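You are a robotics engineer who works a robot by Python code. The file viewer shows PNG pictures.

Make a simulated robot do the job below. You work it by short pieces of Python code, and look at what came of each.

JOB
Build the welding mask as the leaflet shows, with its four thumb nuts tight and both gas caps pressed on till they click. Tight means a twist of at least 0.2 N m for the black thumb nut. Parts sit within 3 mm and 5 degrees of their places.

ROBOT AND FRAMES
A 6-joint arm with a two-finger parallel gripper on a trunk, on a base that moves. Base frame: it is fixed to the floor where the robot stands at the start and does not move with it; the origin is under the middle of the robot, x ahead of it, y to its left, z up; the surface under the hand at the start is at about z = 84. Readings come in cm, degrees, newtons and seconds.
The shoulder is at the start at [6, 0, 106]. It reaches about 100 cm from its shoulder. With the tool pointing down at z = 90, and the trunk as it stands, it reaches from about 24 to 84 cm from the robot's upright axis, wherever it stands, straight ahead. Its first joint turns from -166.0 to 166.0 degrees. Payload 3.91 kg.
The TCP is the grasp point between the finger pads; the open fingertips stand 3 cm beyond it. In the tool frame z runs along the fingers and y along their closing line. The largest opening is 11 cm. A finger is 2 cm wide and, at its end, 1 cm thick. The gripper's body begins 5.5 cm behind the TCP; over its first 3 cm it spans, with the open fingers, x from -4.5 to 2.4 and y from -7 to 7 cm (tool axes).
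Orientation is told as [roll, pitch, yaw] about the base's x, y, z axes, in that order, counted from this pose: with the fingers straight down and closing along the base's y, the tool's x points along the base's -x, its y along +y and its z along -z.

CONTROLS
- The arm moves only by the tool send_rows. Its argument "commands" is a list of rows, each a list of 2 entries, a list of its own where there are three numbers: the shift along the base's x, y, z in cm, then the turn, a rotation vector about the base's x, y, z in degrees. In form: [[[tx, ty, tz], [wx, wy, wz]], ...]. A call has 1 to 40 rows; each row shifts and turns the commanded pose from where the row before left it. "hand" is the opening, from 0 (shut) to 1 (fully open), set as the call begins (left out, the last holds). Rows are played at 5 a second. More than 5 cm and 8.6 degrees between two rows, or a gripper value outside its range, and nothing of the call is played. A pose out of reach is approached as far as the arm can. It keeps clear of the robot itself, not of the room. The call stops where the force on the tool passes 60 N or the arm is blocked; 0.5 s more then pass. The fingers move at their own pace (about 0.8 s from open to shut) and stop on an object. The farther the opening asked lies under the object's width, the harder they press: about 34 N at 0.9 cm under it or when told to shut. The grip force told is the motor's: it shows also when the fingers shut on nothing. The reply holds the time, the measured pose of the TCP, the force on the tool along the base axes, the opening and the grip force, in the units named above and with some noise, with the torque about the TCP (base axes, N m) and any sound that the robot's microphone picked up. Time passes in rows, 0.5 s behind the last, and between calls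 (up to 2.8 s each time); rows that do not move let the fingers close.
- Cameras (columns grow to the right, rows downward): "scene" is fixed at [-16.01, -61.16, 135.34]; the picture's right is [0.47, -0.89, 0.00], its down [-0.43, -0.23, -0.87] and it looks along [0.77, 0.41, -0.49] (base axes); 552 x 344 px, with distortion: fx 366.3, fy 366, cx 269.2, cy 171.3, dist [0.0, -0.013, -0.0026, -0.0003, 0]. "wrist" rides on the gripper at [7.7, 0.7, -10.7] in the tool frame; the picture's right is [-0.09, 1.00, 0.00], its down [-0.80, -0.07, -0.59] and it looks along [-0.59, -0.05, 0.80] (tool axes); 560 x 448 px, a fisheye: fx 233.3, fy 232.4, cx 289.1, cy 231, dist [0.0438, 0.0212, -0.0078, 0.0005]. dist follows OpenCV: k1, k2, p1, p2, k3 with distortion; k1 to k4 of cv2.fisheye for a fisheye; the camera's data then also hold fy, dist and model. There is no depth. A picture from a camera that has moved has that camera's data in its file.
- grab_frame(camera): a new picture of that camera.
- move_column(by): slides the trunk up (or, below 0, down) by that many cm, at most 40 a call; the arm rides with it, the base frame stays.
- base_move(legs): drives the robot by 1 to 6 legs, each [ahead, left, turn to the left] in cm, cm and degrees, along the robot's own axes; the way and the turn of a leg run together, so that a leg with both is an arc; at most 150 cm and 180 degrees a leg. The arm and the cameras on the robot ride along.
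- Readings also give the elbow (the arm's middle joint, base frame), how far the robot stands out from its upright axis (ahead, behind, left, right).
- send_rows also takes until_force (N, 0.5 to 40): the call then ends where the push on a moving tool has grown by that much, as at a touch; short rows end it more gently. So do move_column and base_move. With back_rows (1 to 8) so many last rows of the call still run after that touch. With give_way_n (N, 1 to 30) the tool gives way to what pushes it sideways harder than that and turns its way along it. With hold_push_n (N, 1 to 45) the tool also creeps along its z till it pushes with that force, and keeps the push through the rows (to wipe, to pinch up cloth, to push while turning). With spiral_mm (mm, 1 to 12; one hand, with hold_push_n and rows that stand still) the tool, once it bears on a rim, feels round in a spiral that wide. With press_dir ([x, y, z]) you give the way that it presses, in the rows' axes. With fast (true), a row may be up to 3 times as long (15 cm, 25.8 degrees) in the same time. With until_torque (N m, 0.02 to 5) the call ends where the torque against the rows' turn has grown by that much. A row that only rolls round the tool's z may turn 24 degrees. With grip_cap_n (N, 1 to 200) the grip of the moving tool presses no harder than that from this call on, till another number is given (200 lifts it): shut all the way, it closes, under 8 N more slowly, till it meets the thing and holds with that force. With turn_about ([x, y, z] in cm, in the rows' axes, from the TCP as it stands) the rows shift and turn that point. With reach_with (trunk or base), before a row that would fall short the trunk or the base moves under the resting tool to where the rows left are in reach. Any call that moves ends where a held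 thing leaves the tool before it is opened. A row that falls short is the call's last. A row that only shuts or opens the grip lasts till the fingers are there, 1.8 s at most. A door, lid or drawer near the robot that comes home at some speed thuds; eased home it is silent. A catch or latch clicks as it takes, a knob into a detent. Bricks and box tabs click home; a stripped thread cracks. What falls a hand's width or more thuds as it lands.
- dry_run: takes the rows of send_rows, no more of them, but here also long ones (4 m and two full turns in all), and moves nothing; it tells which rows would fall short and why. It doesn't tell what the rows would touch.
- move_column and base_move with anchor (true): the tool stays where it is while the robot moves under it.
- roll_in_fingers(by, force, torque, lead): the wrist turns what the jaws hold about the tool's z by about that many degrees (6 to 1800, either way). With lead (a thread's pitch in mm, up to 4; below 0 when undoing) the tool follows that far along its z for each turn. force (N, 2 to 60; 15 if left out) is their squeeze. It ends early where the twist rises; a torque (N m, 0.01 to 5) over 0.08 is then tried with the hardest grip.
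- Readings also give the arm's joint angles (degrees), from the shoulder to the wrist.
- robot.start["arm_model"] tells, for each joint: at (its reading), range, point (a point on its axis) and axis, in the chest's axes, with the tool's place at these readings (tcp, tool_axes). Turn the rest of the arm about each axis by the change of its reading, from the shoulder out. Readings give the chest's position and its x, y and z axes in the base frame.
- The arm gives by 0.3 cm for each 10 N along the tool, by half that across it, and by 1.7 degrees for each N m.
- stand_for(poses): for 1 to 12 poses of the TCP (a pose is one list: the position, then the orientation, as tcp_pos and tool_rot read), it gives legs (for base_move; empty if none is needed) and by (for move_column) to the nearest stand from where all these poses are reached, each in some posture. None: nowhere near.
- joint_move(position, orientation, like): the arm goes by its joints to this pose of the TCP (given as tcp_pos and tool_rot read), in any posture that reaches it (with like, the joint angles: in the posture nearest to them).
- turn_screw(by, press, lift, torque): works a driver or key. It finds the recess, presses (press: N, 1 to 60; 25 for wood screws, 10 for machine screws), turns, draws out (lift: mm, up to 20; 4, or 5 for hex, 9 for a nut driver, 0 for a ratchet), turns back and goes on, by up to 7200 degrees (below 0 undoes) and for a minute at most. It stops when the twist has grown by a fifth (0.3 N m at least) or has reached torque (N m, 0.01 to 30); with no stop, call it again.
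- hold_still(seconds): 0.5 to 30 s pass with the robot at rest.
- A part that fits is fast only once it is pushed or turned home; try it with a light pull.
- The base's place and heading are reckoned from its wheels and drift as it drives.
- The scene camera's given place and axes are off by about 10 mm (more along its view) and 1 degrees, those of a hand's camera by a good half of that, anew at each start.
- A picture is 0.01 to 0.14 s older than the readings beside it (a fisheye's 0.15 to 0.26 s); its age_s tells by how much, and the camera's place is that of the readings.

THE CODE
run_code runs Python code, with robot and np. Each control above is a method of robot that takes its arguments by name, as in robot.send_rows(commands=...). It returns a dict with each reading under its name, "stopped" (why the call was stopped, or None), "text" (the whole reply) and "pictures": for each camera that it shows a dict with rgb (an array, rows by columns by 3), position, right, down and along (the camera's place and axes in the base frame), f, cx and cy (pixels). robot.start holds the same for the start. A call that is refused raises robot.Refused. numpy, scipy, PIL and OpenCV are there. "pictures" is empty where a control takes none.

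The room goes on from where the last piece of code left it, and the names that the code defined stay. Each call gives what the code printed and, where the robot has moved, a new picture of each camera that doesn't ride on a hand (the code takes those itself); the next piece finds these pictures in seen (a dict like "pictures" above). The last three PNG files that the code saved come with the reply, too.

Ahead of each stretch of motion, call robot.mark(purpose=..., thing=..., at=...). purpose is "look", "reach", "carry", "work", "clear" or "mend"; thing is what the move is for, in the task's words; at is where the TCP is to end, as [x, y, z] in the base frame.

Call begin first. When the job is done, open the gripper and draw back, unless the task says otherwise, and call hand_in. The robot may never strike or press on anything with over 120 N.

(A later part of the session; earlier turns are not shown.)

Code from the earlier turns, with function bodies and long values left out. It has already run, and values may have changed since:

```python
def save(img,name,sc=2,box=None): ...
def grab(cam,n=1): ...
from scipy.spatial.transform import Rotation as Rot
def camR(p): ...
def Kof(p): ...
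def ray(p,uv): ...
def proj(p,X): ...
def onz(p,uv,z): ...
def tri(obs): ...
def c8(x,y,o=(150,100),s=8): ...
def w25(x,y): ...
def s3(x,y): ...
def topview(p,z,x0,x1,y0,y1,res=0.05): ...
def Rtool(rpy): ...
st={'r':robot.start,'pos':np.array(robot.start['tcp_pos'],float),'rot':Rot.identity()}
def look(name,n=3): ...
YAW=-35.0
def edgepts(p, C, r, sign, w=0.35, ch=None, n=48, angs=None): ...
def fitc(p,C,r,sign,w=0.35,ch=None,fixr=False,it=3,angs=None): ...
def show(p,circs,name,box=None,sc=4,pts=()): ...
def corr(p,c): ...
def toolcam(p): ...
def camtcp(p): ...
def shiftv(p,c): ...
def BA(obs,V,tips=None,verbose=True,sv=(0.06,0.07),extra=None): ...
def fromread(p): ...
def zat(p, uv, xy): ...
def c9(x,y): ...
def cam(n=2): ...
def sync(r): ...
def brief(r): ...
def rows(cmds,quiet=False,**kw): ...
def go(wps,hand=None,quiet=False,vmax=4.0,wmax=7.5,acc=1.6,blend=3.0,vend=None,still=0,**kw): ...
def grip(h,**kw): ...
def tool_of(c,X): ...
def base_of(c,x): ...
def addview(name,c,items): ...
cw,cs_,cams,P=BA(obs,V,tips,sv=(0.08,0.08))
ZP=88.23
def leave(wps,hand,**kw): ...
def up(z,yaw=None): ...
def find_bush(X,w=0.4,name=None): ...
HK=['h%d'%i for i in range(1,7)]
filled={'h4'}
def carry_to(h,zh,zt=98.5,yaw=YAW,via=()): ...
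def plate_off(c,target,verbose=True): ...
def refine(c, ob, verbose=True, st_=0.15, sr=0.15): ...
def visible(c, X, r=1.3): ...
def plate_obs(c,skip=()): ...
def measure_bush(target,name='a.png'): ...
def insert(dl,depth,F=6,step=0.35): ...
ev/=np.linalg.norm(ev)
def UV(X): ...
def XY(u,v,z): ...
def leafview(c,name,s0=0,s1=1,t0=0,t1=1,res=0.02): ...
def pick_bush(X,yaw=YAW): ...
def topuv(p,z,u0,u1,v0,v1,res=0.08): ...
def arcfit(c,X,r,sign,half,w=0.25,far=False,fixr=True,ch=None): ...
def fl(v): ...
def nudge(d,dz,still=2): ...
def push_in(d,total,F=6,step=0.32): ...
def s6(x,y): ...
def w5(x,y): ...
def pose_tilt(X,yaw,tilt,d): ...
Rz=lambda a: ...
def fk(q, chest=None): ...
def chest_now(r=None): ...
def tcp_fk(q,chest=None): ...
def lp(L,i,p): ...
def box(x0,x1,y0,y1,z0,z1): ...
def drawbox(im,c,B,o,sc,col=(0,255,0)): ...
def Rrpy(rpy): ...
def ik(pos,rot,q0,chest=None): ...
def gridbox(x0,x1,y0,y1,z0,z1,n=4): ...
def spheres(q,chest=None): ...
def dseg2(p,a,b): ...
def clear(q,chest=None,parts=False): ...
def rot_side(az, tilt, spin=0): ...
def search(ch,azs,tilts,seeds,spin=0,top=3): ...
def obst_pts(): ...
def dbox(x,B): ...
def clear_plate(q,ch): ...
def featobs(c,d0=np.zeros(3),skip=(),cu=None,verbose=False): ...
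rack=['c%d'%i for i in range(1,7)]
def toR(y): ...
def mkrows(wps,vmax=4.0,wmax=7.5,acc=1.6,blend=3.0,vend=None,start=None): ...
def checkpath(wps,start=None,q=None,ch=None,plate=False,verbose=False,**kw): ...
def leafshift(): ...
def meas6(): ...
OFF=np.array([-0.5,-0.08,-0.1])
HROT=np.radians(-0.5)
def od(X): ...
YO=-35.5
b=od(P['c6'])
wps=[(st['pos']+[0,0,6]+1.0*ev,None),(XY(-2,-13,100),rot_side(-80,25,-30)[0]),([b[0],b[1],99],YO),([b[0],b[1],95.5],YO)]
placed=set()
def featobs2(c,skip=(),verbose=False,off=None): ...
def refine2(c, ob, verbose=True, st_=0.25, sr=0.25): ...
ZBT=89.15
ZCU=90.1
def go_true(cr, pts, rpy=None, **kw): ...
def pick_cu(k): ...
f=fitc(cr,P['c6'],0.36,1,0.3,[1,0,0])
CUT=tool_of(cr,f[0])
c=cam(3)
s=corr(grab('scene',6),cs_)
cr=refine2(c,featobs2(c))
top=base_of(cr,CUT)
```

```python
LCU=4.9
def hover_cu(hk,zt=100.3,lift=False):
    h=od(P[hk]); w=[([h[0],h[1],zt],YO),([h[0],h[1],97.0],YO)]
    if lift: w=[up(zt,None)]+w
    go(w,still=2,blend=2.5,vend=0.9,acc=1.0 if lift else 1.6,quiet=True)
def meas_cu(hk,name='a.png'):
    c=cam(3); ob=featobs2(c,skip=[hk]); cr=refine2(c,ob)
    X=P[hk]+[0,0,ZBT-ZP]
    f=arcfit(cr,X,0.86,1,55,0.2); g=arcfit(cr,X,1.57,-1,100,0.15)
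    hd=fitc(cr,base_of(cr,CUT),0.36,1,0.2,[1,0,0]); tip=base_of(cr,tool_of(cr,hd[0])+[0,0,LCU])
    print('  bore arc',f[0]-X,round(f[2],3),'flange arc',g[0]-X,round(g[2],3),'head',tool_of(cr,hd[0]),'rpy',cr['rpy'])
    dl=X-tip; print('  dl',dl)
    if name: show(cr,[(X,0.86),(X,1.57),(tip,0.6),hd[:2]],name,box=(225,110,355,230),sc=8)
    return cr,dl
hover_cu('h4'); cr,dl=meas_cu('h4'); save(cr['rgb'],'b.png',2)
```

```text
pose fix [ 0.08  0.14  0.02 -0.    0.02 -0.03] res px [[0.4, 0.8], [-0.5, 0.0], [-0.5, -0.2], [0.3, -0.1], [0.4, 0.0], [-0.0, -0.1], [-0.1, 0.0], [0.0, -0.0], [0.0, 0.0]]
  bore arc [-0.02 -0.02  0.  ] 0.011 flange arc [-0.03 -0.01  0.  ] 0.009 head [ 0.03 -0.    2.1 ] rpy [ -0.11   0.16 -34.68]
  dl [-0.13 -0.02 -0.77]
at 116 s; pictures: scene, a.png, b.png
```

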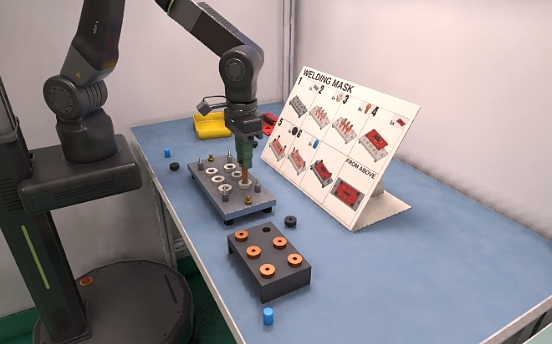

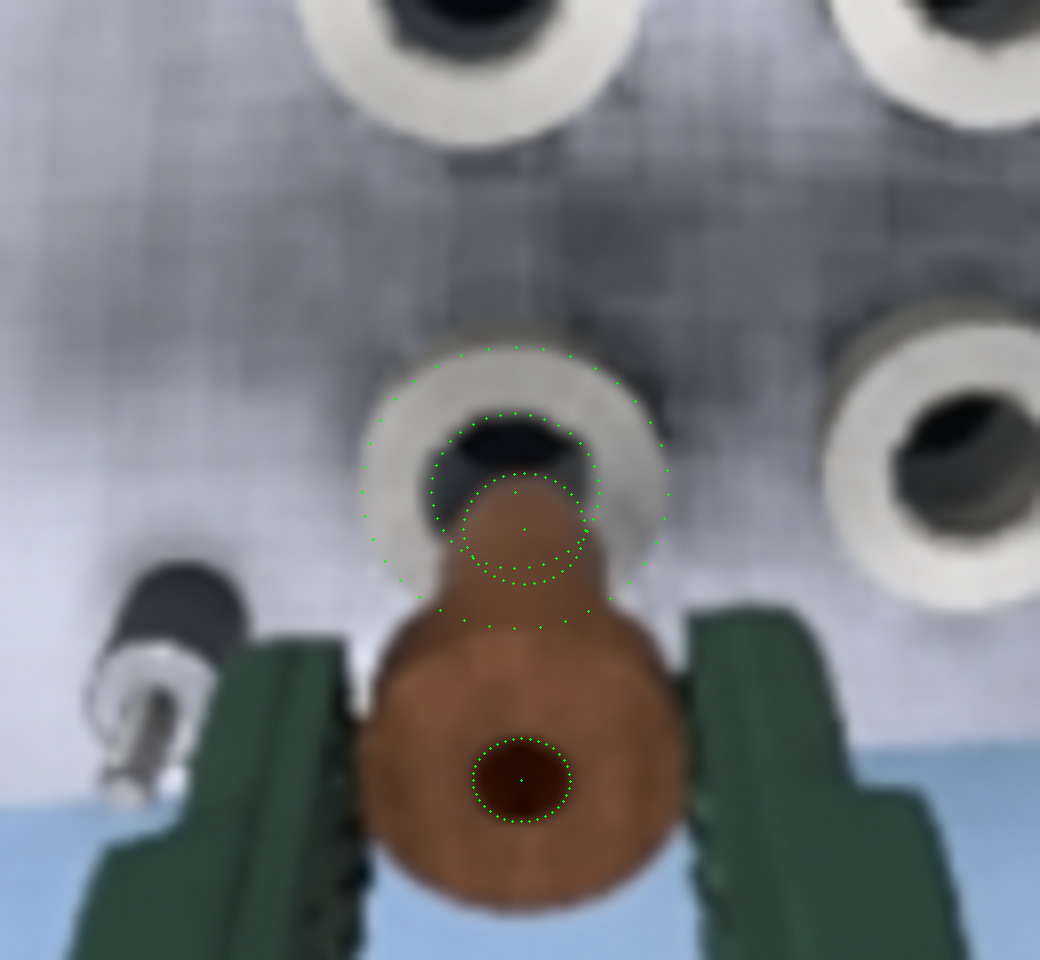

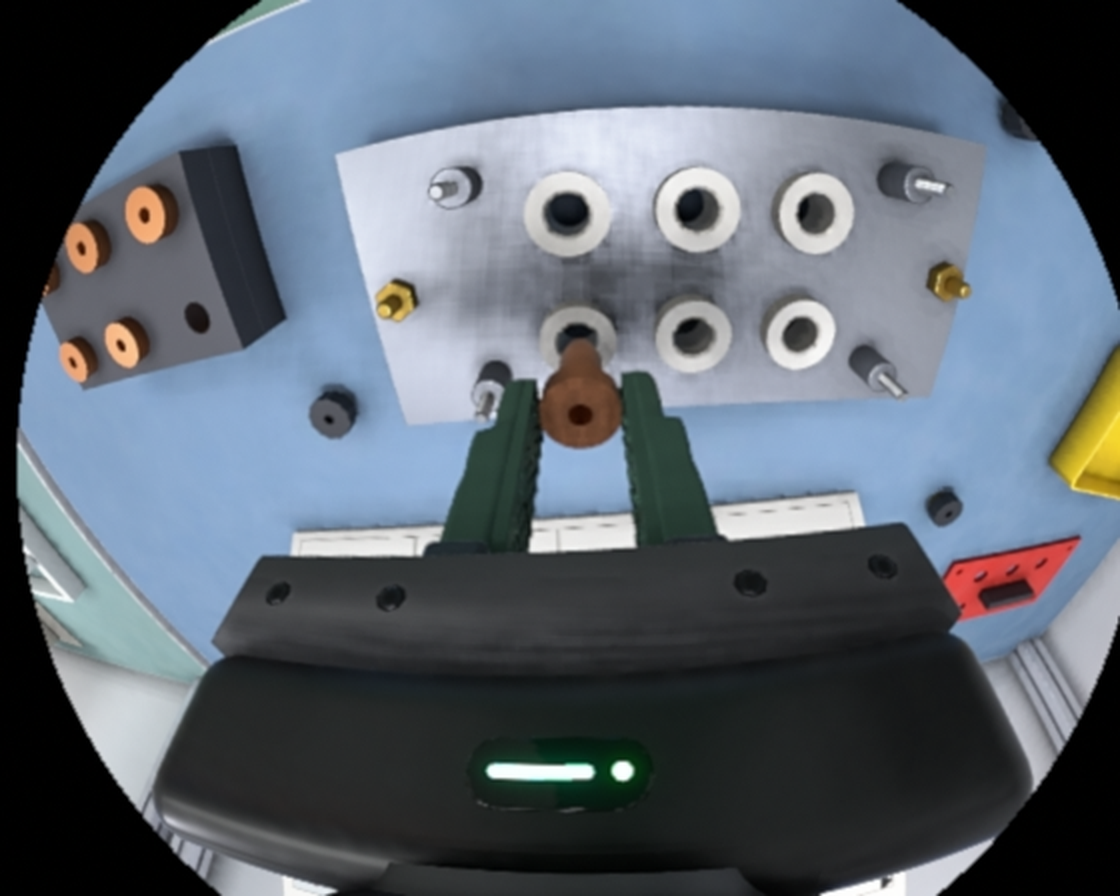

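```python
def insert_cu(cr,dl,F=8):
    total=cr['tcp'][2]-(ZBT+3.0)+0.35
    n=int(np.ceil((total-0.5-0.9)/0.5))
    cm=[[fl([dl[0]*0.75,dl[1]*0.75,-0.2]),[0,0,0]],[fl([dl[0]*0.25,dl[1]*0.25,-0.3]),[0,0,0]]]+[[fl([0,0,-(total-1.4)/n]),[0,0,0]]]*n+[[[0,0,-0.3],[0,0,0]]]*3
    r=rows(cm,until_force=F)
    c=cam(2); c2=refine2(c,featobs2(c),verbose=False); print('  true tcp z',round(c2['tcp'][2],2),'head z',round(base_of(c2,CUT)[2],2)); return c2
c2=insert_cu(cr,dl); save(c2['rgb'],'a.png',6,(200,110,385,250))
```

```text
t 119.8 tcp [ 51.27 -20.55  92.28] [ -0.1   0.  -35.2] F [-0.4, -0.2, 0.1] M [-0.03, -0.05, 0.0] gap 2.51 grip 28.4 stopped stopped in row 13: the force on the tool changed by as much as was asked; the commanded pose now lies on the row's line, as far along as the tool got
   ["stopped in row 13: the force on the tool changed by as much as was asked; the commanded pose now lies on the row's line, as far along as the tool got"]
  true tcp z 92.34 head z 90.24
at 120 s; pictures: scene, a.png
```

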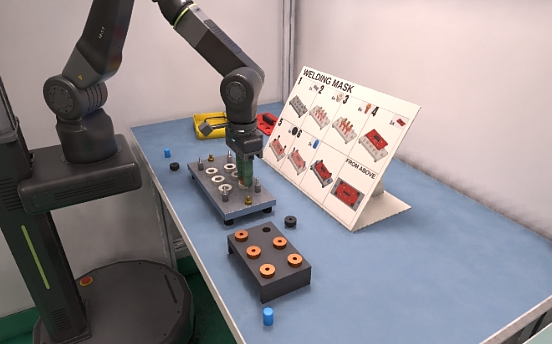

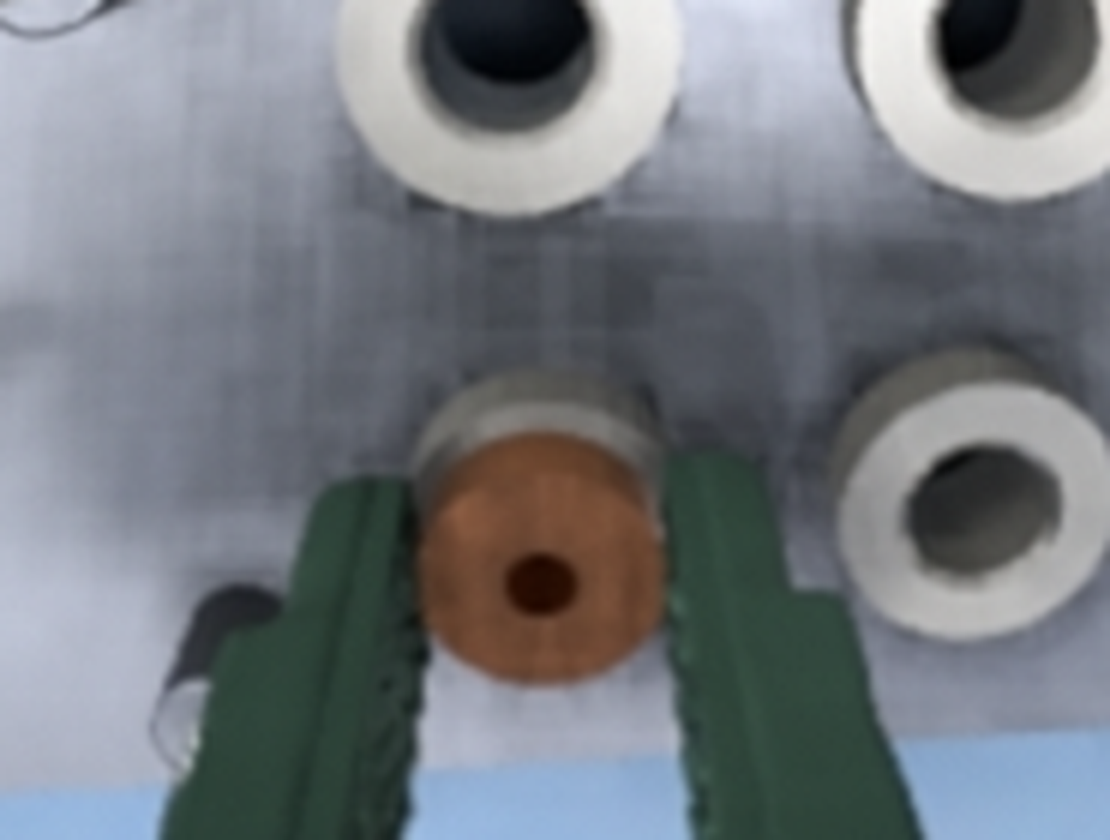

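```python
placed.add('h4'); OFF=np.array([-0.57,-0.22,-0.1]); ZCU=90.12
def cu_cycle(ck,hk):
    global CUT
    b=od(P[ck]); robot.mark(purpose='reach',thing='copper piece',at=[b[0],b[1],91.8])
    leave([up(97,None),([b[0],b[1],97],YO),([b[0],b[1],94.6],YO)],0.32,vend=1.0,blend=3,quiet=True)
    c=cam(2); cr=refine2(c,featobs2(c),verbose=False); X=P[ck]
    f=fitc(cr,X,0.36,1,0.3,[1,0,0]); print('  piece off',f[0]-X,'tcp',UV(cr['tcp'])); X=f[0]
    assert np.linalg.norm((cr['tcp']-X)[:2])<0.7
    go_true(cr,[[X[0],X[1],93.4],[X[0],X[1],91.92]],[0,0,YAW],vmax=1.4,vend=0.7,still=1,quiet=True)
    c=cam(2); cr=refine2(c,featobs2(c),verbose=False); f=fitc(cr,X,0.36,1,0.3,[1,0,0]); t=tool_of(cr,f[0]); print('  head in tool',t)
    assert abs(t[1])<0.25 and abs(t[0])<0.4 and 1.9<t[2]<2.5
    r=grip(0.15); assert 2.35<r['finger_gap']<2.7
    c=cam(2); cr=refine2(c,featobs2(c,skip=[ck]),verbose=False); f=fitc(cr,X,0.36,1,0.3,[1,0,0]); CUT=tool_of(cr,f[0]); rack.remove(ck)
    robot.mark(purpose='carry',thing='copper piece',at=fl(od(P[hk])[:2])+[92.2])
    hover_cu(hk,lift=True); cr,dl=meas_cu(hk)
    assert np.linalg.norm(dl[:2])<0.5 and dl[2]<-0.35
    c2=insert_cu(cr,dl); save(c2['rgb'],'b.png',2)
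    assert base_of(c2,CUT)[2]<90.45
    placed.add(hk)
cu_cycle('c3','h5')
```

```text
piece off [-0.01  0.    0.  ] tcp [ -6.82 -23.11  94.58]
  head in tool [0.06 0.03 2.51]
Traceback (most recent call last):
  File "code59", line 21, in <module>
    cu_cycle('c3','h5')
    ~~~~~~~~^^^^^^^^^^^
  File "code59", line 12, in cu_cycle
    assert abs(t[1])<0.25 and abs(t[0])<0.4 and 1.9<t[2]<2.5
           ^^^^^^^^^^^^^^^^^^^^^^^^^^^^^^^^^^^^^^^^^^^^^^^^^
AssertionError
at 124 s; pictures: scene
```

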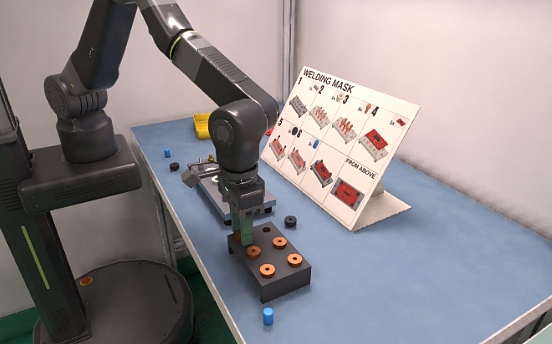

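```python
print(st['pos'],st['r']['tcp_pos'],st['r']['ft_force'])
c=cam(3); cr=refine2(c,featobs2(c,verbose=True)); f=fitc(cr,P['c3'],0.36,1,0.3,[1,0,0]); g=fitc(cr,f[0],1.29,-1,0.15,[1,0,-1]); print(tool_of(cr,f[0]),g[1:3],cr['tcp'])
save(c['rgb'],'a.png',2)
```

```text
[ 32.99 -30.55  91.8 ] [33.12, -30.54, 91.72] [-0.3, -0.3, -0.1]
h1 [-1.1  -0.53 -0.1 ] [0.74 0.02]
h2 [-1.03 -0.67 -0.1 ] [0.74 0.01]
h3 [-0.99 -0.74 -0.1 ] [0.71 0.02]
c1 [-0.77  0.04 -0.1 ] [0.35 0.  ]
c2 [-0.81 -0.07 -0.1 ] [0.35 0.  ]
  pose fix [ 0.01  0.22  0.26 -0.01  0.   -0.06] res px [[-0.1, 0.7], [0.1, -0.2], [-0.0, -0.3], [-0.0, -0.1], [0.0, 0.1]]
[0.06 0.03 2.51] (np.float64(1.3004699159385158), np.float64(0.004276695989377299)) [ 33.71 -30.26  92.17]
at 124 s; pictures: a.png
```

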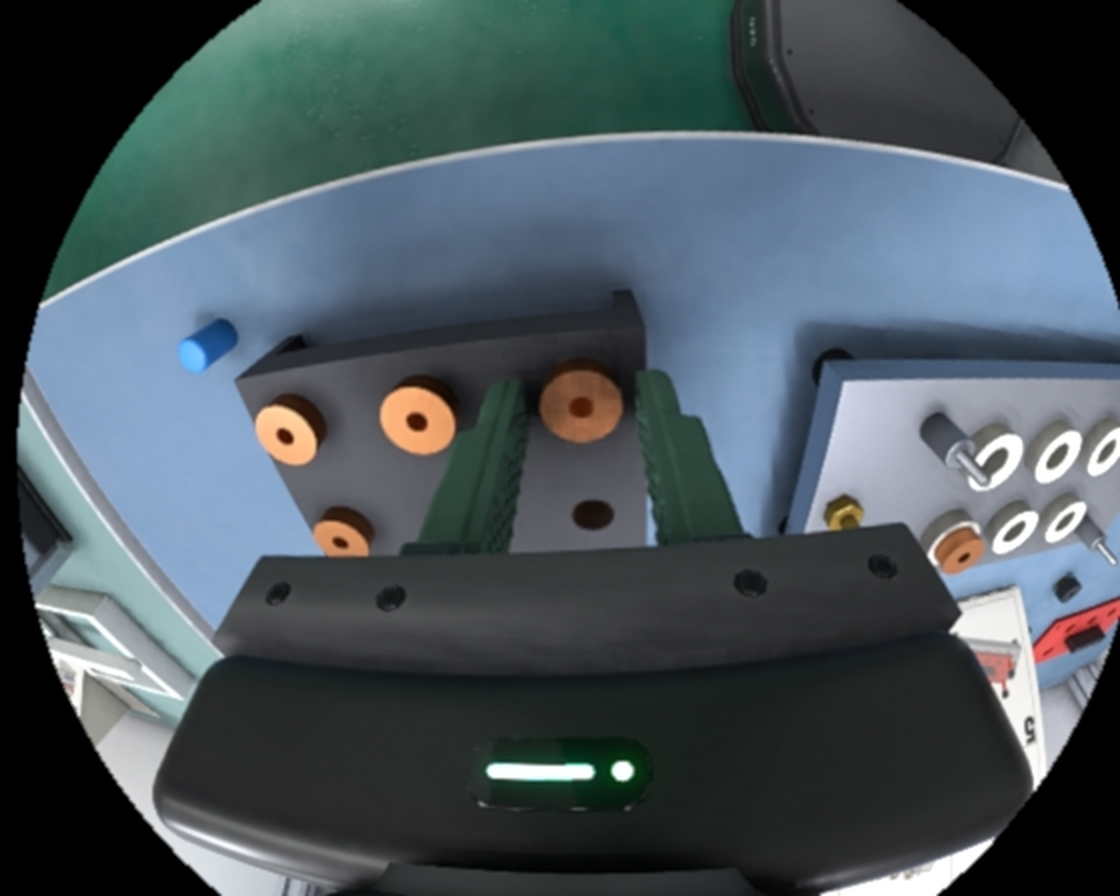

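```python
def cu_reach(ck):
    b=od(P[ck]); robot.mark(purpose='reach',thing='copper piece',at=[b[0],b[1],91.8])
    leave([up(97,None),([b[0],b[1],97],YO),([b[0],b[1],94.6],YO)],0.32,vend=0.8,blend=3,quiet=True)
    c=cam(2); cr=refine2(c,featobs2(c),verbose=False); X=P[ck]
    f=fitc(cr,X,0.36,1,0.3,[1,0,0]); print('  piece off',f[0]-X,'tcp',UV(cr['tcp']),'odo z',round(c['tcp'][2],2)); X=f[0]
    assert np.linalg.norm((cr['tcp']-X)[:2])<0.7
    zc=91.9+(cr['tcp'][2]-c['tcp'][2]-0.1)*0.6
    go_true(cr,[[X[0],X[1],93.4],[X[0],X[1],zc]],[0,0,YAW],vmax=1.4,vend=0.7,quiet=True)
def cu_finish(ck,hk):
    global CUT
    r=grip(0.15); assert 2.35<r['finger_gap']<2.7
    c=cam(2); cr=refine2(c,featobs2(c,skip=[ck]),verbose=False); f=fitc(cr,P[ck],0.36,1,0.3,[1,0,0]); CUT=tool_of(cr,f[0]); print('  head in tool',CUT)
    assert 1.9<CUT[2]<2.55
    rack.remove(ck)
    robot.mark(purpose='carry',thing='copper piece',at=fl(od(P[hk])[:2])+[92.2])
    hover_cu(hk,zt=100.5,lift=True); cr,dl=meas_cu(hk)
    assert np.linalg.norm(dl[:2])<0.5 and dl[2]<-0.3
    c2=insert_cu(cr,dl); save(c2['rgb'],'b.png',2)
    assert base_of(c2,CUT)[2]<90.45
    placed.add(hk)
def insert_cu(cr,dl,F=7):
    total=cr['tcp'][2]-(ZCU+CUT[2])+0.45
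    n=int(np.ceil((total-0.5-0.9)/0.5))
    cm=[[fl([dl[0]*0.75,dl[1]*0.75,-0.2]),[0,0,0]],[fl([dl[0]*0.25,dl[1]*0.25,-0.3]),[0,0,0]]]+[[fl([0,0,-(total-1.4)/n]),[0,0,0]]]*n+[[[0,0,-0.3],[0,0,0]]]*3
    r=rows(cm,until_force=F)
    c=cam(2); c2=refine2(c,featobs2(c),verbose=False); print('  true tcp z',round(c2['tcp'][2],2),'head z',round(base_of(c2,CUT)[2],2)); return c2
cu_finish('c3','h5')
```

```text
t 124.6 tcp [ 33.01 -30.45  91.89] [  0.3   0.2 -35.7] F [0.6, 0.7, 1.1] M [0.0, -0.01, 0.03] gap 2.5 grip 27.4 stopped None
   ['mean force: [0.15, 0.11, -0.21]']
  head in tool [0.08 0.   2.28]
  pose fix [-0.01 -0.07 -0.09 -0.1   0.06  0.01] res px [[0.0, 0.9], [-0.2, 0.0], [-0.6, -0.1], [0.4, -0.3], [0.5, 0.1], [0.0, -0.0], [-0.1, 0.0]]
  bore arc [ 0.01 -0.04  0.  ] 0.017 flange arc [-0.   -0.01  0.  ] 0.008 head [0.07 0.   2.28] rpy [ -0.14  -0.29 -35.22]
  dl [ 0.09  0.06 -0.54]
t 130.9 tcp [ 54.26 -16.61  92.35] [  0.1  -0.3 -35.7] F [0.6, -0.6, 0.0] M [0.01, 0.05, -0.01] gap 2.5 grip 27.7 stopped stopped in row 13: the force on the tool changed by as much as was asked; the commanded pose now lies on the row's line, as far along as the tool got
   ["stopped in row 13: the force on the tool changed by as much as was asked; the commanded pose now lies on the row's line, as far along as the tool got"]
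  true tcp z 92.46 head z 90.18
at 131 s; pictures: scene, a.png, b.png
```

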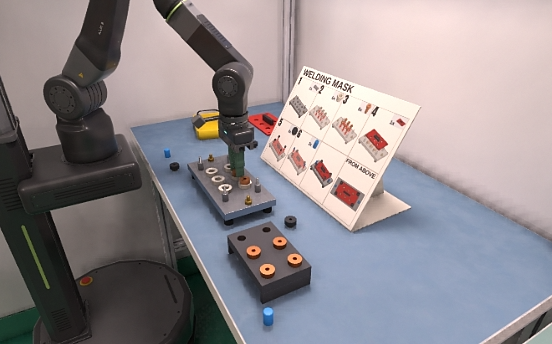

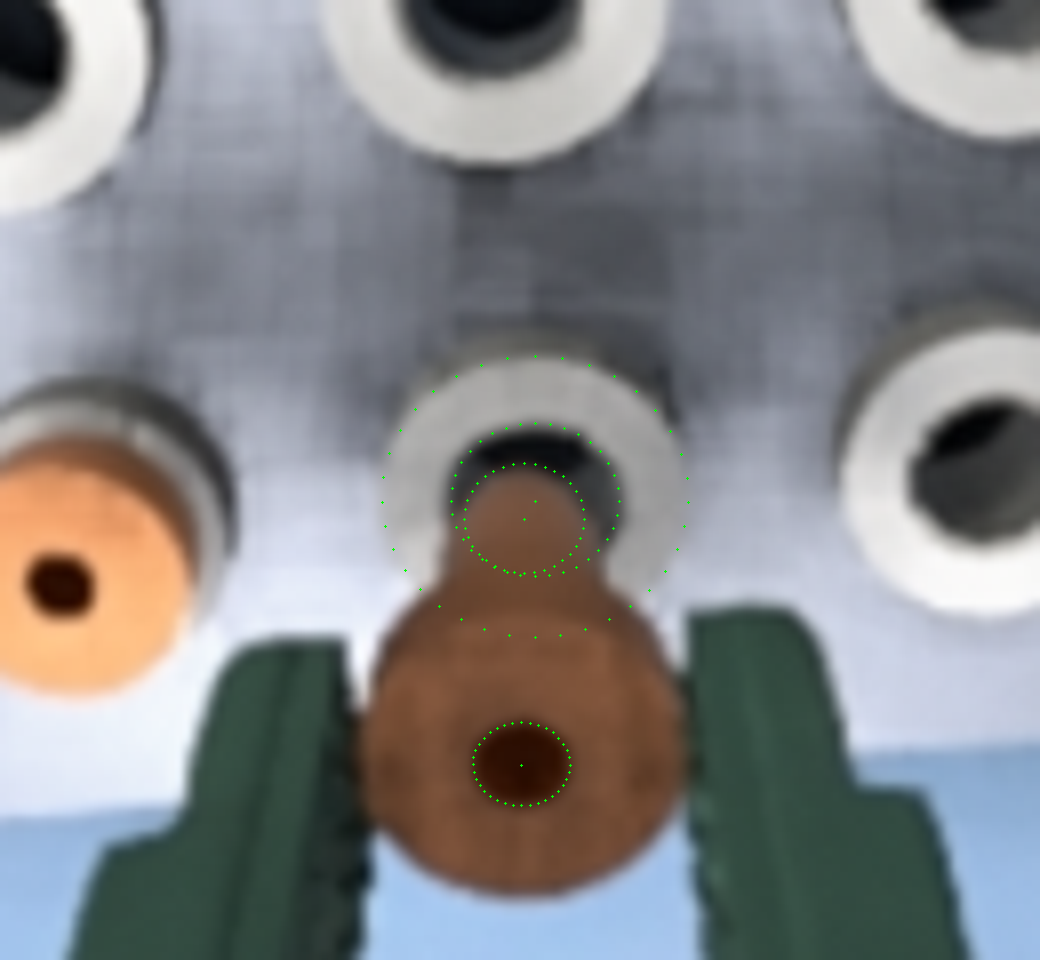

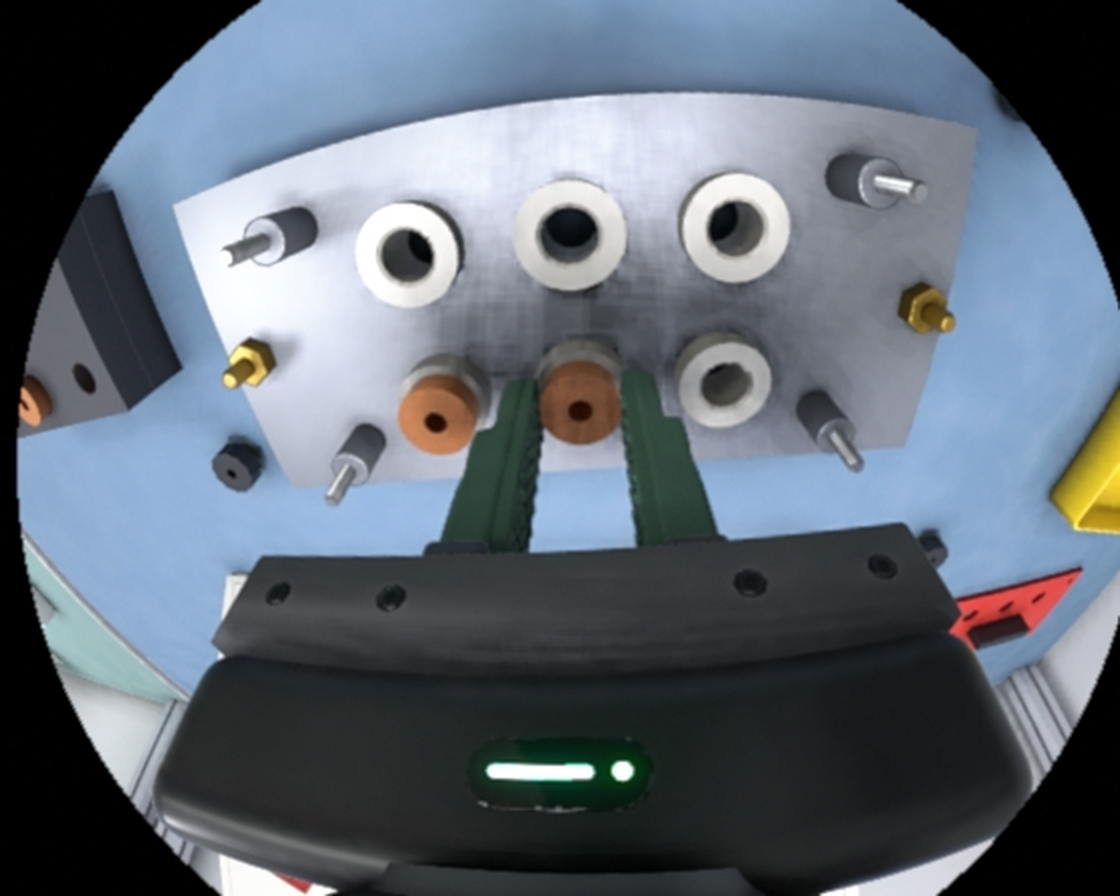

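```python
PV=[]
def keep(): 
    c=cam(3); cr=refine2(c,featobs2(c),verbose=False); PV.append(cr); return cr
keep()
def hover_cu(hk,zt=100.3,lift=False):
    h=od(P[hk]); w=[([h[0],h[1],zt],YO),([h[0],h[1],97.2],YO)]
    if lift: w=[up(zt,None)]+w
    go(w,still=2,blend=2.5,vend=0.9,acc=1.0 if lift else 1.6,quiet=True)
cu_reach('c5'); cu_finish('c5','h6'); keep();
```

```text
piece off [-0.01  0.02  0.  ] tcp [ -1.28 -28.8   94.73] odo z 94.6
t 137.1 tcp [ 34.39 -37.95  91.92] [ -0.   -0.1 -35.7] F [-0.7, -0.1, -0.4] M [0.0, 0.01, -0.04] gap 2.49 grip 26.9 stopped None
   ['mean force: [-0.14, 0.09, 0.14]']
  head in tool [-0.09  0.    2.33]
  pose fix [-0.04  0.02 -0.16  0.03  0.09  0.2 ] res px [[-0.4, 0.5], [-0.7, -0.0], [0.1, 0.1], [0.2, -0.3], [0.8, -0.2]]
  bore arc [-0.03 -0.02  0.  ] 0.016 flange arc [-0.03  0.01  0.  ] 0.004 head [-0.09  0.    2.33] rpy [ -0.11   0.11 -34.88]
  dl [-0.09  0.22 -0.71]
t 143.8 tcp [ 56.71 -12.6   92.4 ] [ -0.1   0.1 -35.7] F [0.7, 1.3, 0.1] M [0.05, -0.02, 0.03] gap 2.5 grip 27.3 stopped stopped in row 13: the force on the tool changed by as much as was asked; the commanded pose now lies on the row's line, as far along as the tool got
   ["stopped in row 13: the force on the tool changed by as much as was asked; the commanded pose now lies on the row's line, as far along as the tool got"]
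  true tcp z 92.41 head z 90.08
at 144 s; pictures: scene, a.png, b.png
```

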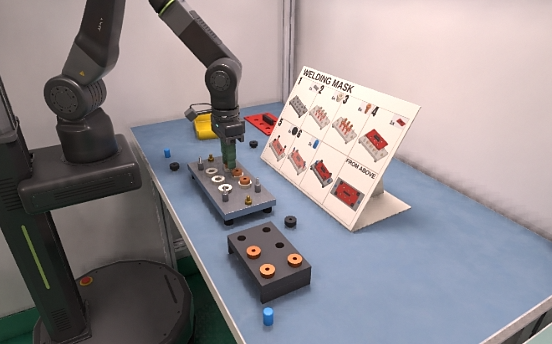

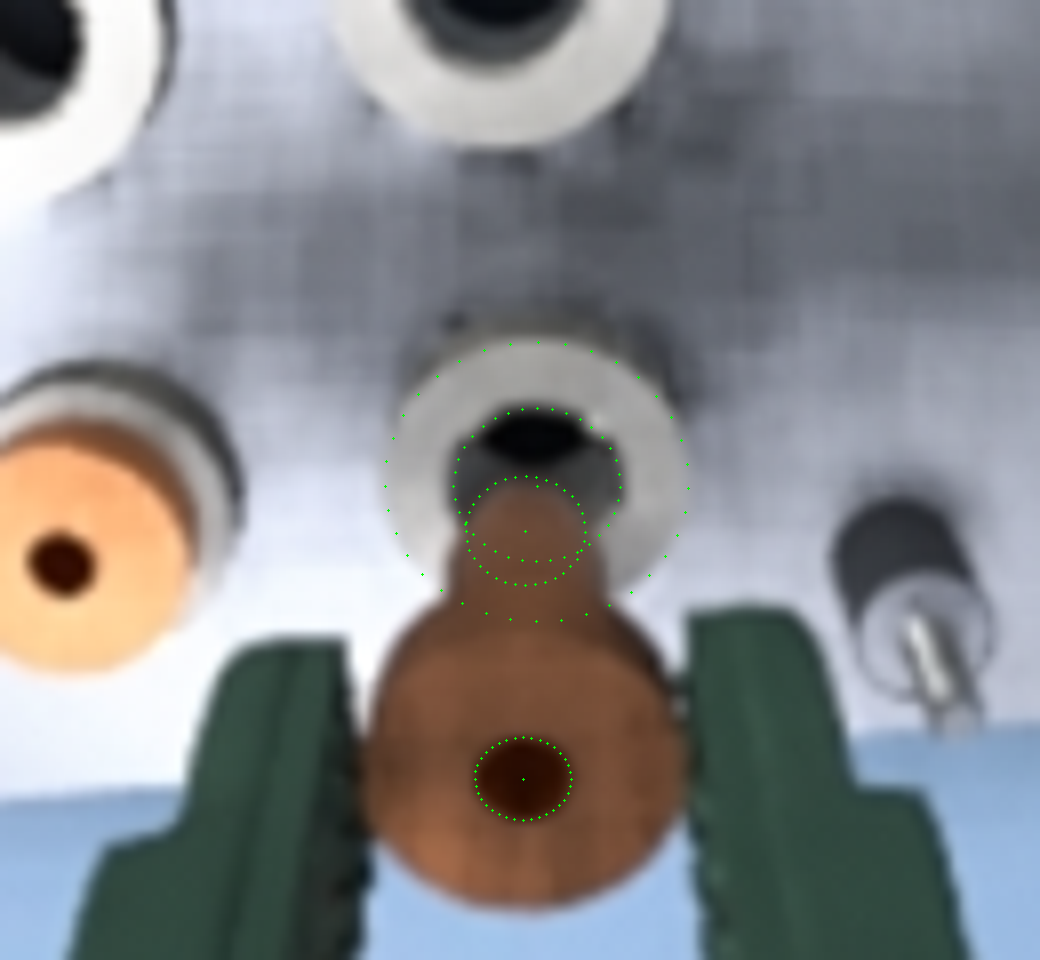

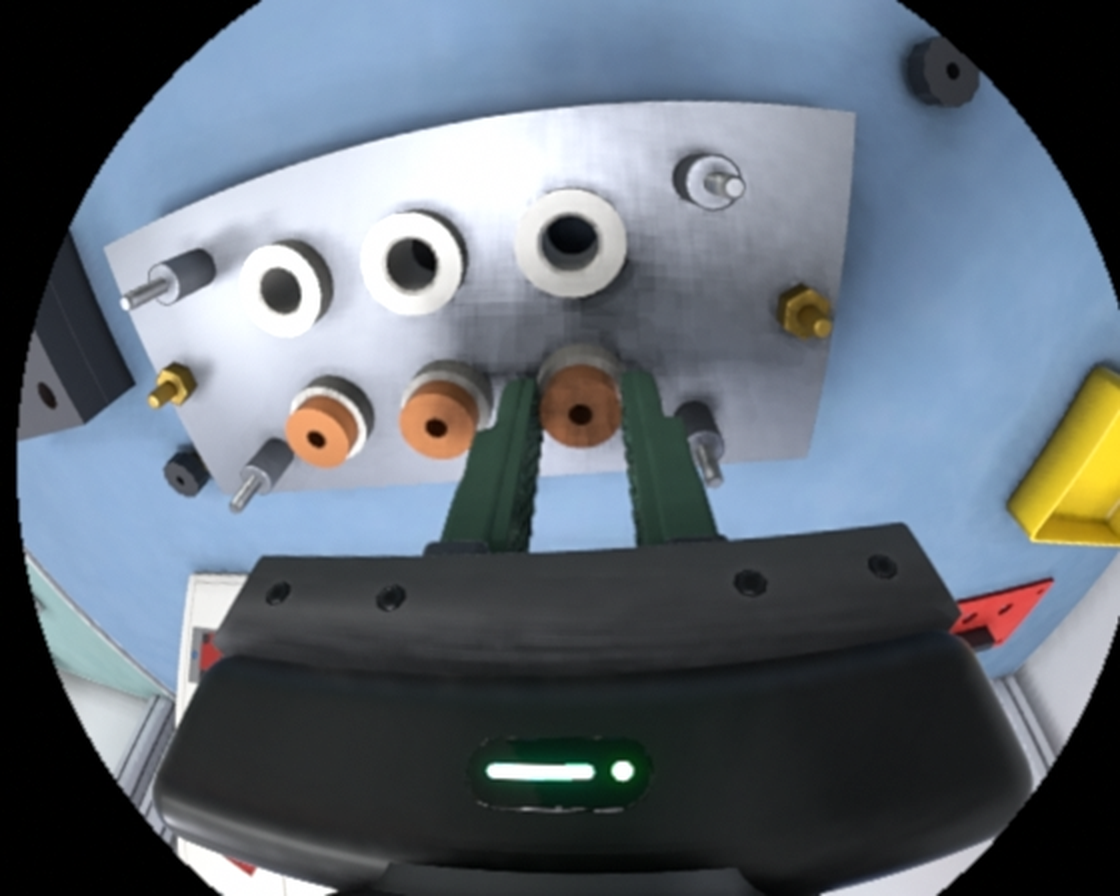

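```python
def meas_cu(hk,name='a.png'):
    c=cam(3); ob=featobs2(c,skip=[hk]); cr=refine2(c,ob)
    X=P[hk]+[0,0,ZBT-ZP]
    f=arcfit(cr,X,0.86,1,55,0.2); g=arcfit(cr,X,1.57,-1,100,0.2)
    hd=fitc(cr,base_of(cr,CUT),0.36,1,0.2,[1,0,0]); tip=base_of(cr,tool_of(cr,hd[0])+[0,0,LCU])
    print('  bore arc',f[0]-X,round(f[2],3),'flange arc',g[0]-X,round(g[2],3),'head',tool_of(cr,hd[0]),'rpy',cr['rpy'])
    if g[2]<0.015 and np.linalg.norm(g[0]-f[0])<0.1: X=X+0.7*((g[0]+f[0])/2-X)
    dl=X-tip; print('  dl',dl); PV.append(cr)
    if name: show(cr,[(X,0.86),(X,1.57),(tip,0.6),hd[:2]],name,box=(225,110,355,230),sc=8)
    return cr,dl
cu_reach('c2'); cu_finish('c2','h1'); keep();
```

```text
piece off [-0.01  0.01  0.  ] tcp [ -6.82 -28.79  94.76] odo z 94.56
t 149.9 tcp [ 29.8  -34.78  91.85] [ -0.1  -0.4 -35.4] F [0.2, -0.6, 0.4] M [0.02, -0.01, -0.04] gap 2.45 grip 33.5 stopped None
   ['mean force: [0.03, 0.17, 0.01]']
  head in tool [ 0.05 -0.    2.3 ]
  pose fix [ 0.06 -0.12 -0.14 -0.04 -0.01 -0.02] res px [[-0.1, 0.1], [-0.0, 0.1], [0.0, -0.1], [-0.0, -0.1], [0.0, 0.1]]
  bore arc [-0.08 -0.03  0.  ] 0.01 flange arc [-0.09  0.01  0.  ] 0.011 head [0.05 0.   2.3 ] rpy [ -0.04   0.04 -34.89]
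  dl [-0.22  0.09 -0.96]
t 156.2 tcp [ 47.21 -17.39  92.48] [  0.    0.1 -35.4] F [-0.1, -0.2, -1.0] M [-0.04, -0.01, -0.01] gap 2.45 grip 33.5 stopped stopped in row 13: the force on the tool changed by as much as was asked; the commanded pose now lies on the row's line, as far along as the tool got
   ["stopped in row 13: the force on the tool changed by as much as was asked; the commanded pose now lies on the row's line, as far along as the tool got"]
  true tcp z 92.56 head z 90.26
at 156 s; pictures: scene, a.png, b.png
```

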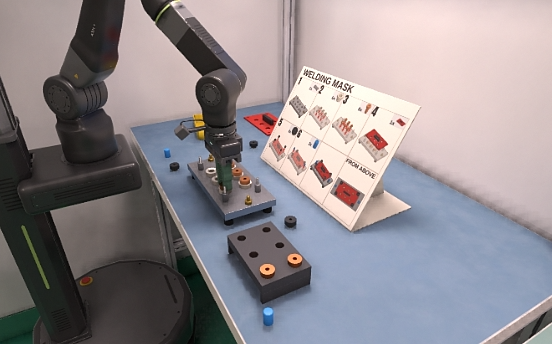

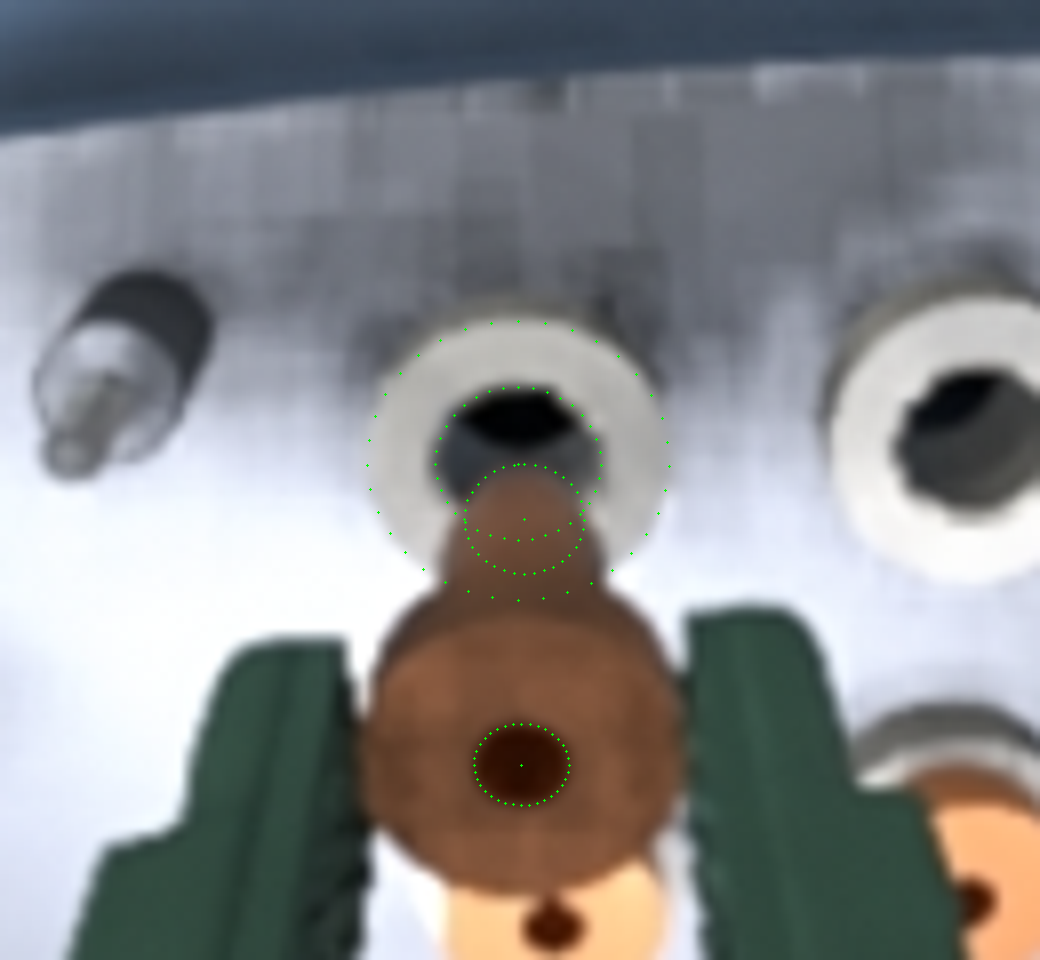

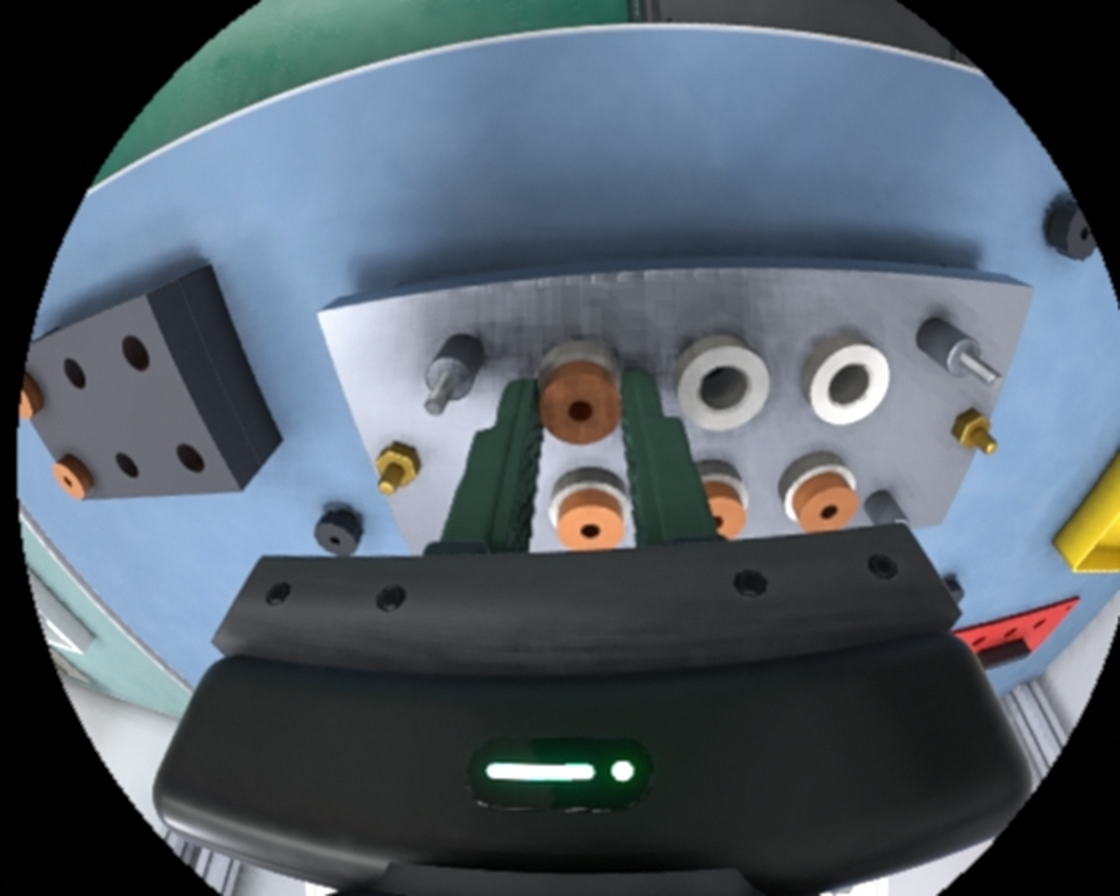

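```python
cu_reach('c4'); cu_finish('c4','h2'); keep();
```

```text
piece off [-0.03  0.02  0.  ] tcp [ -1.24 -34.44  94.44] odo z 94.38
t 161.9 tcp [ 31.04 -42.55  91.74] [  0.   -0.1 -35.7] F [-0.9, -1.3, -0.4] M [0.0, 0.02, 0.01] gap 2.51 grip 27.0 stopped None
   ['mean force: [0.2, 0.03, 0.15]']
  head in tool [0.07 0.02 2.17]
  pose fix [ 0.06 -0.24 -0.01 -0.06  0.04 -0.09] res px [[0.2, 0.5], [-0.2, -0.3], [-0.0, -0.0]]
  bore arc [0.05 0.02 0.  ] 0.011 flange arc [0.03 0.03 0.  ] 0.008 head [0.06 0.01 2.17] rpy [ -0.03  -0.07 -35.24]
  dl [-0.11 -0.05 -1.28]
t 169.0 tcp [ 49.95 -13.6   92.45] [  0.   -0.  -35.7] F [-0.5, 0.0, -0.3] M [-0.03, 0.02, -0.01] gap 2.51 grip 27.8 stopped stopped in row 14: the force on the tool changed by as much as was asked; the commanded pose now lies on the row's line, as far along as the tool got
   ["stopped in row 14: the force on the tool changed by as much as was asked; the commanded pose now lies on the row's line, as far along as the tool got"]
  true tcp z 92.45 head z 90.28
at 169 s; pictures: scene, a.png, b.png
```

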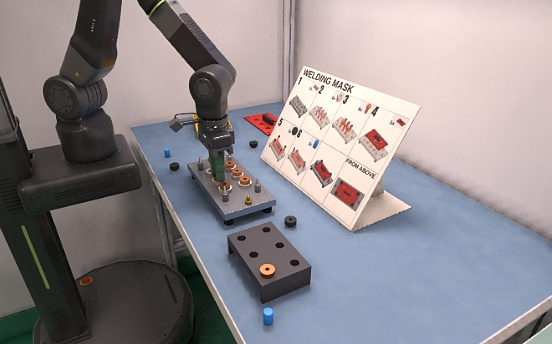

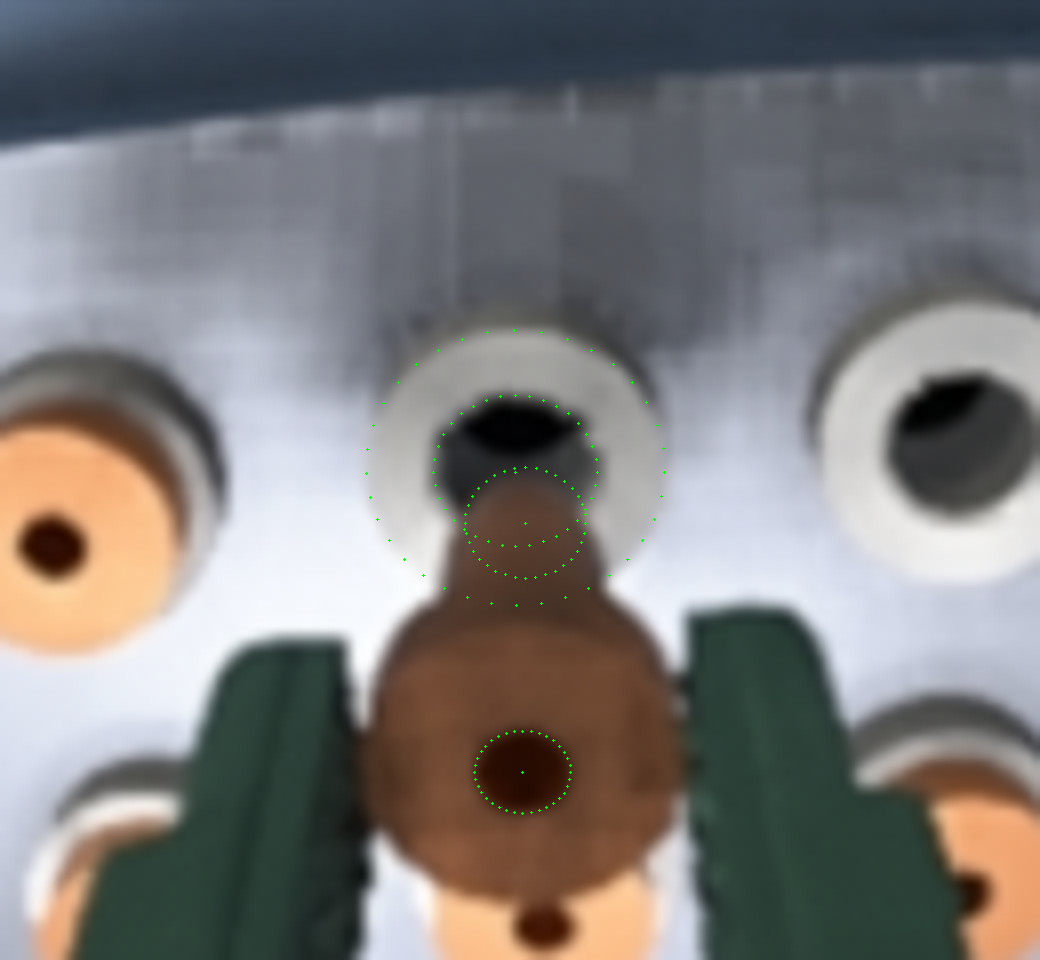

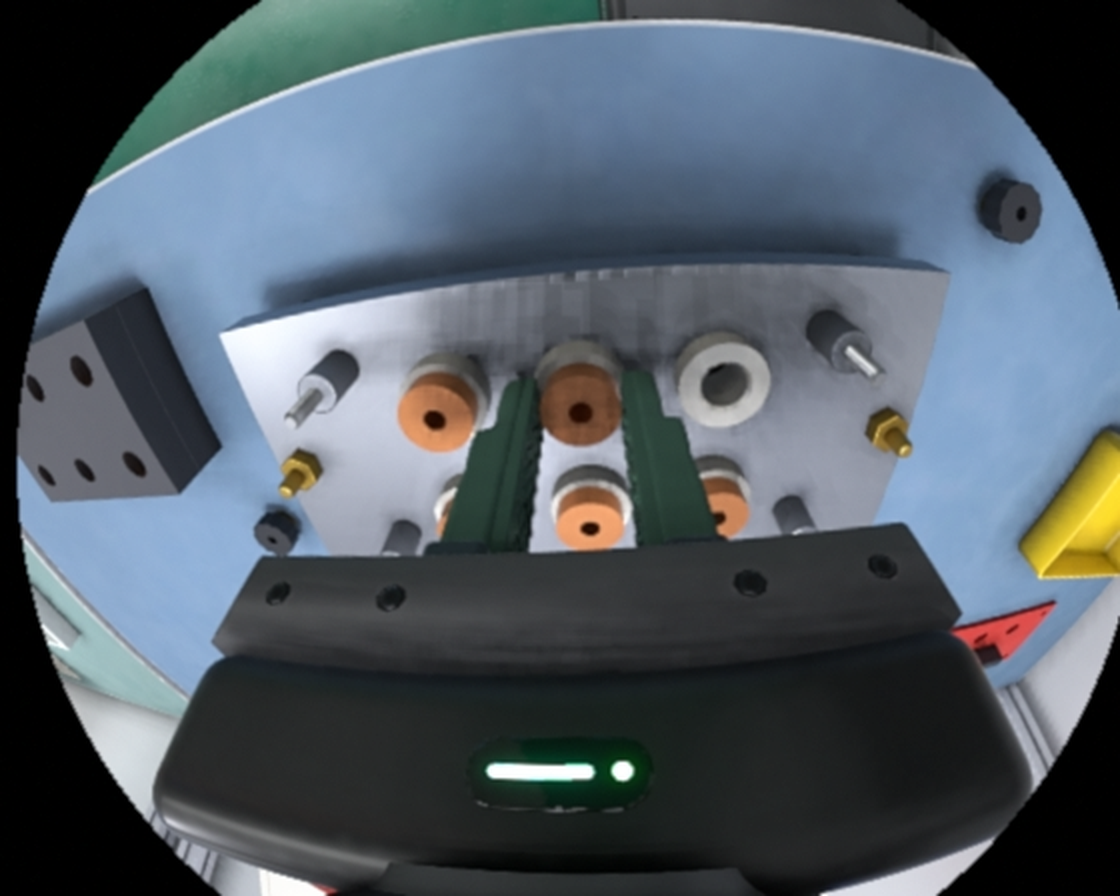

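```python
cu_reach('c1'); cu_finish('c1','h3'); keep();
```

```text
piece off [ 0.  -0.1  0. ] tcp [ -6.69 -34.25  94.53] odo z 94.48
t 174.6 tcp [ 26.42 -39.29  92.02] [ -0.4  -0.2 -35.6] F [-0.1, 0.2, -0.8] M [-0.03, -0.02, 0.02] gap 2.49 grip 27.2 stopped None
   ['mean force: [-0.22, -0.17, 0.1]']
  head in tool [-0.13 -0.01  2.46]
  pose fix [-0.1  -0.06  0.03 -0.03  0.06  0.1 ] res px [[-0.1, 0.9], [0.0, -0.4], [0.0, -0.1]]
  bore arc [0.03 0.09 0.  ] 0.01 flange arc [0.04 0.13 0.  ] 0.013 head [-0.14 -0.01  2.46] rpy [  0.02   0.03 -34.97]
  dl [-0.09  0.15 -0.63]
t 181.7 tcp [52.71 -9.45 92.59] [  0.   -0.1 -35.6] F [0.4, -0.4, 0.3] M [0.0, 0.05, 0.0] gap 2.49 grip 27.5 stopped stopped in row 13: the force on the tool changed by as much as was asked; the commanded pose now lies on the row's line, as far along as the tool got
   ["stopped in row 13: the force on the tool changed by as much as was asked; the commanded pose now lies on the row's line, as far along as the tool got"]
  true tcp z 92.66 head z 90.19
at 182 s; pictures: scene, a.png, b.png
```

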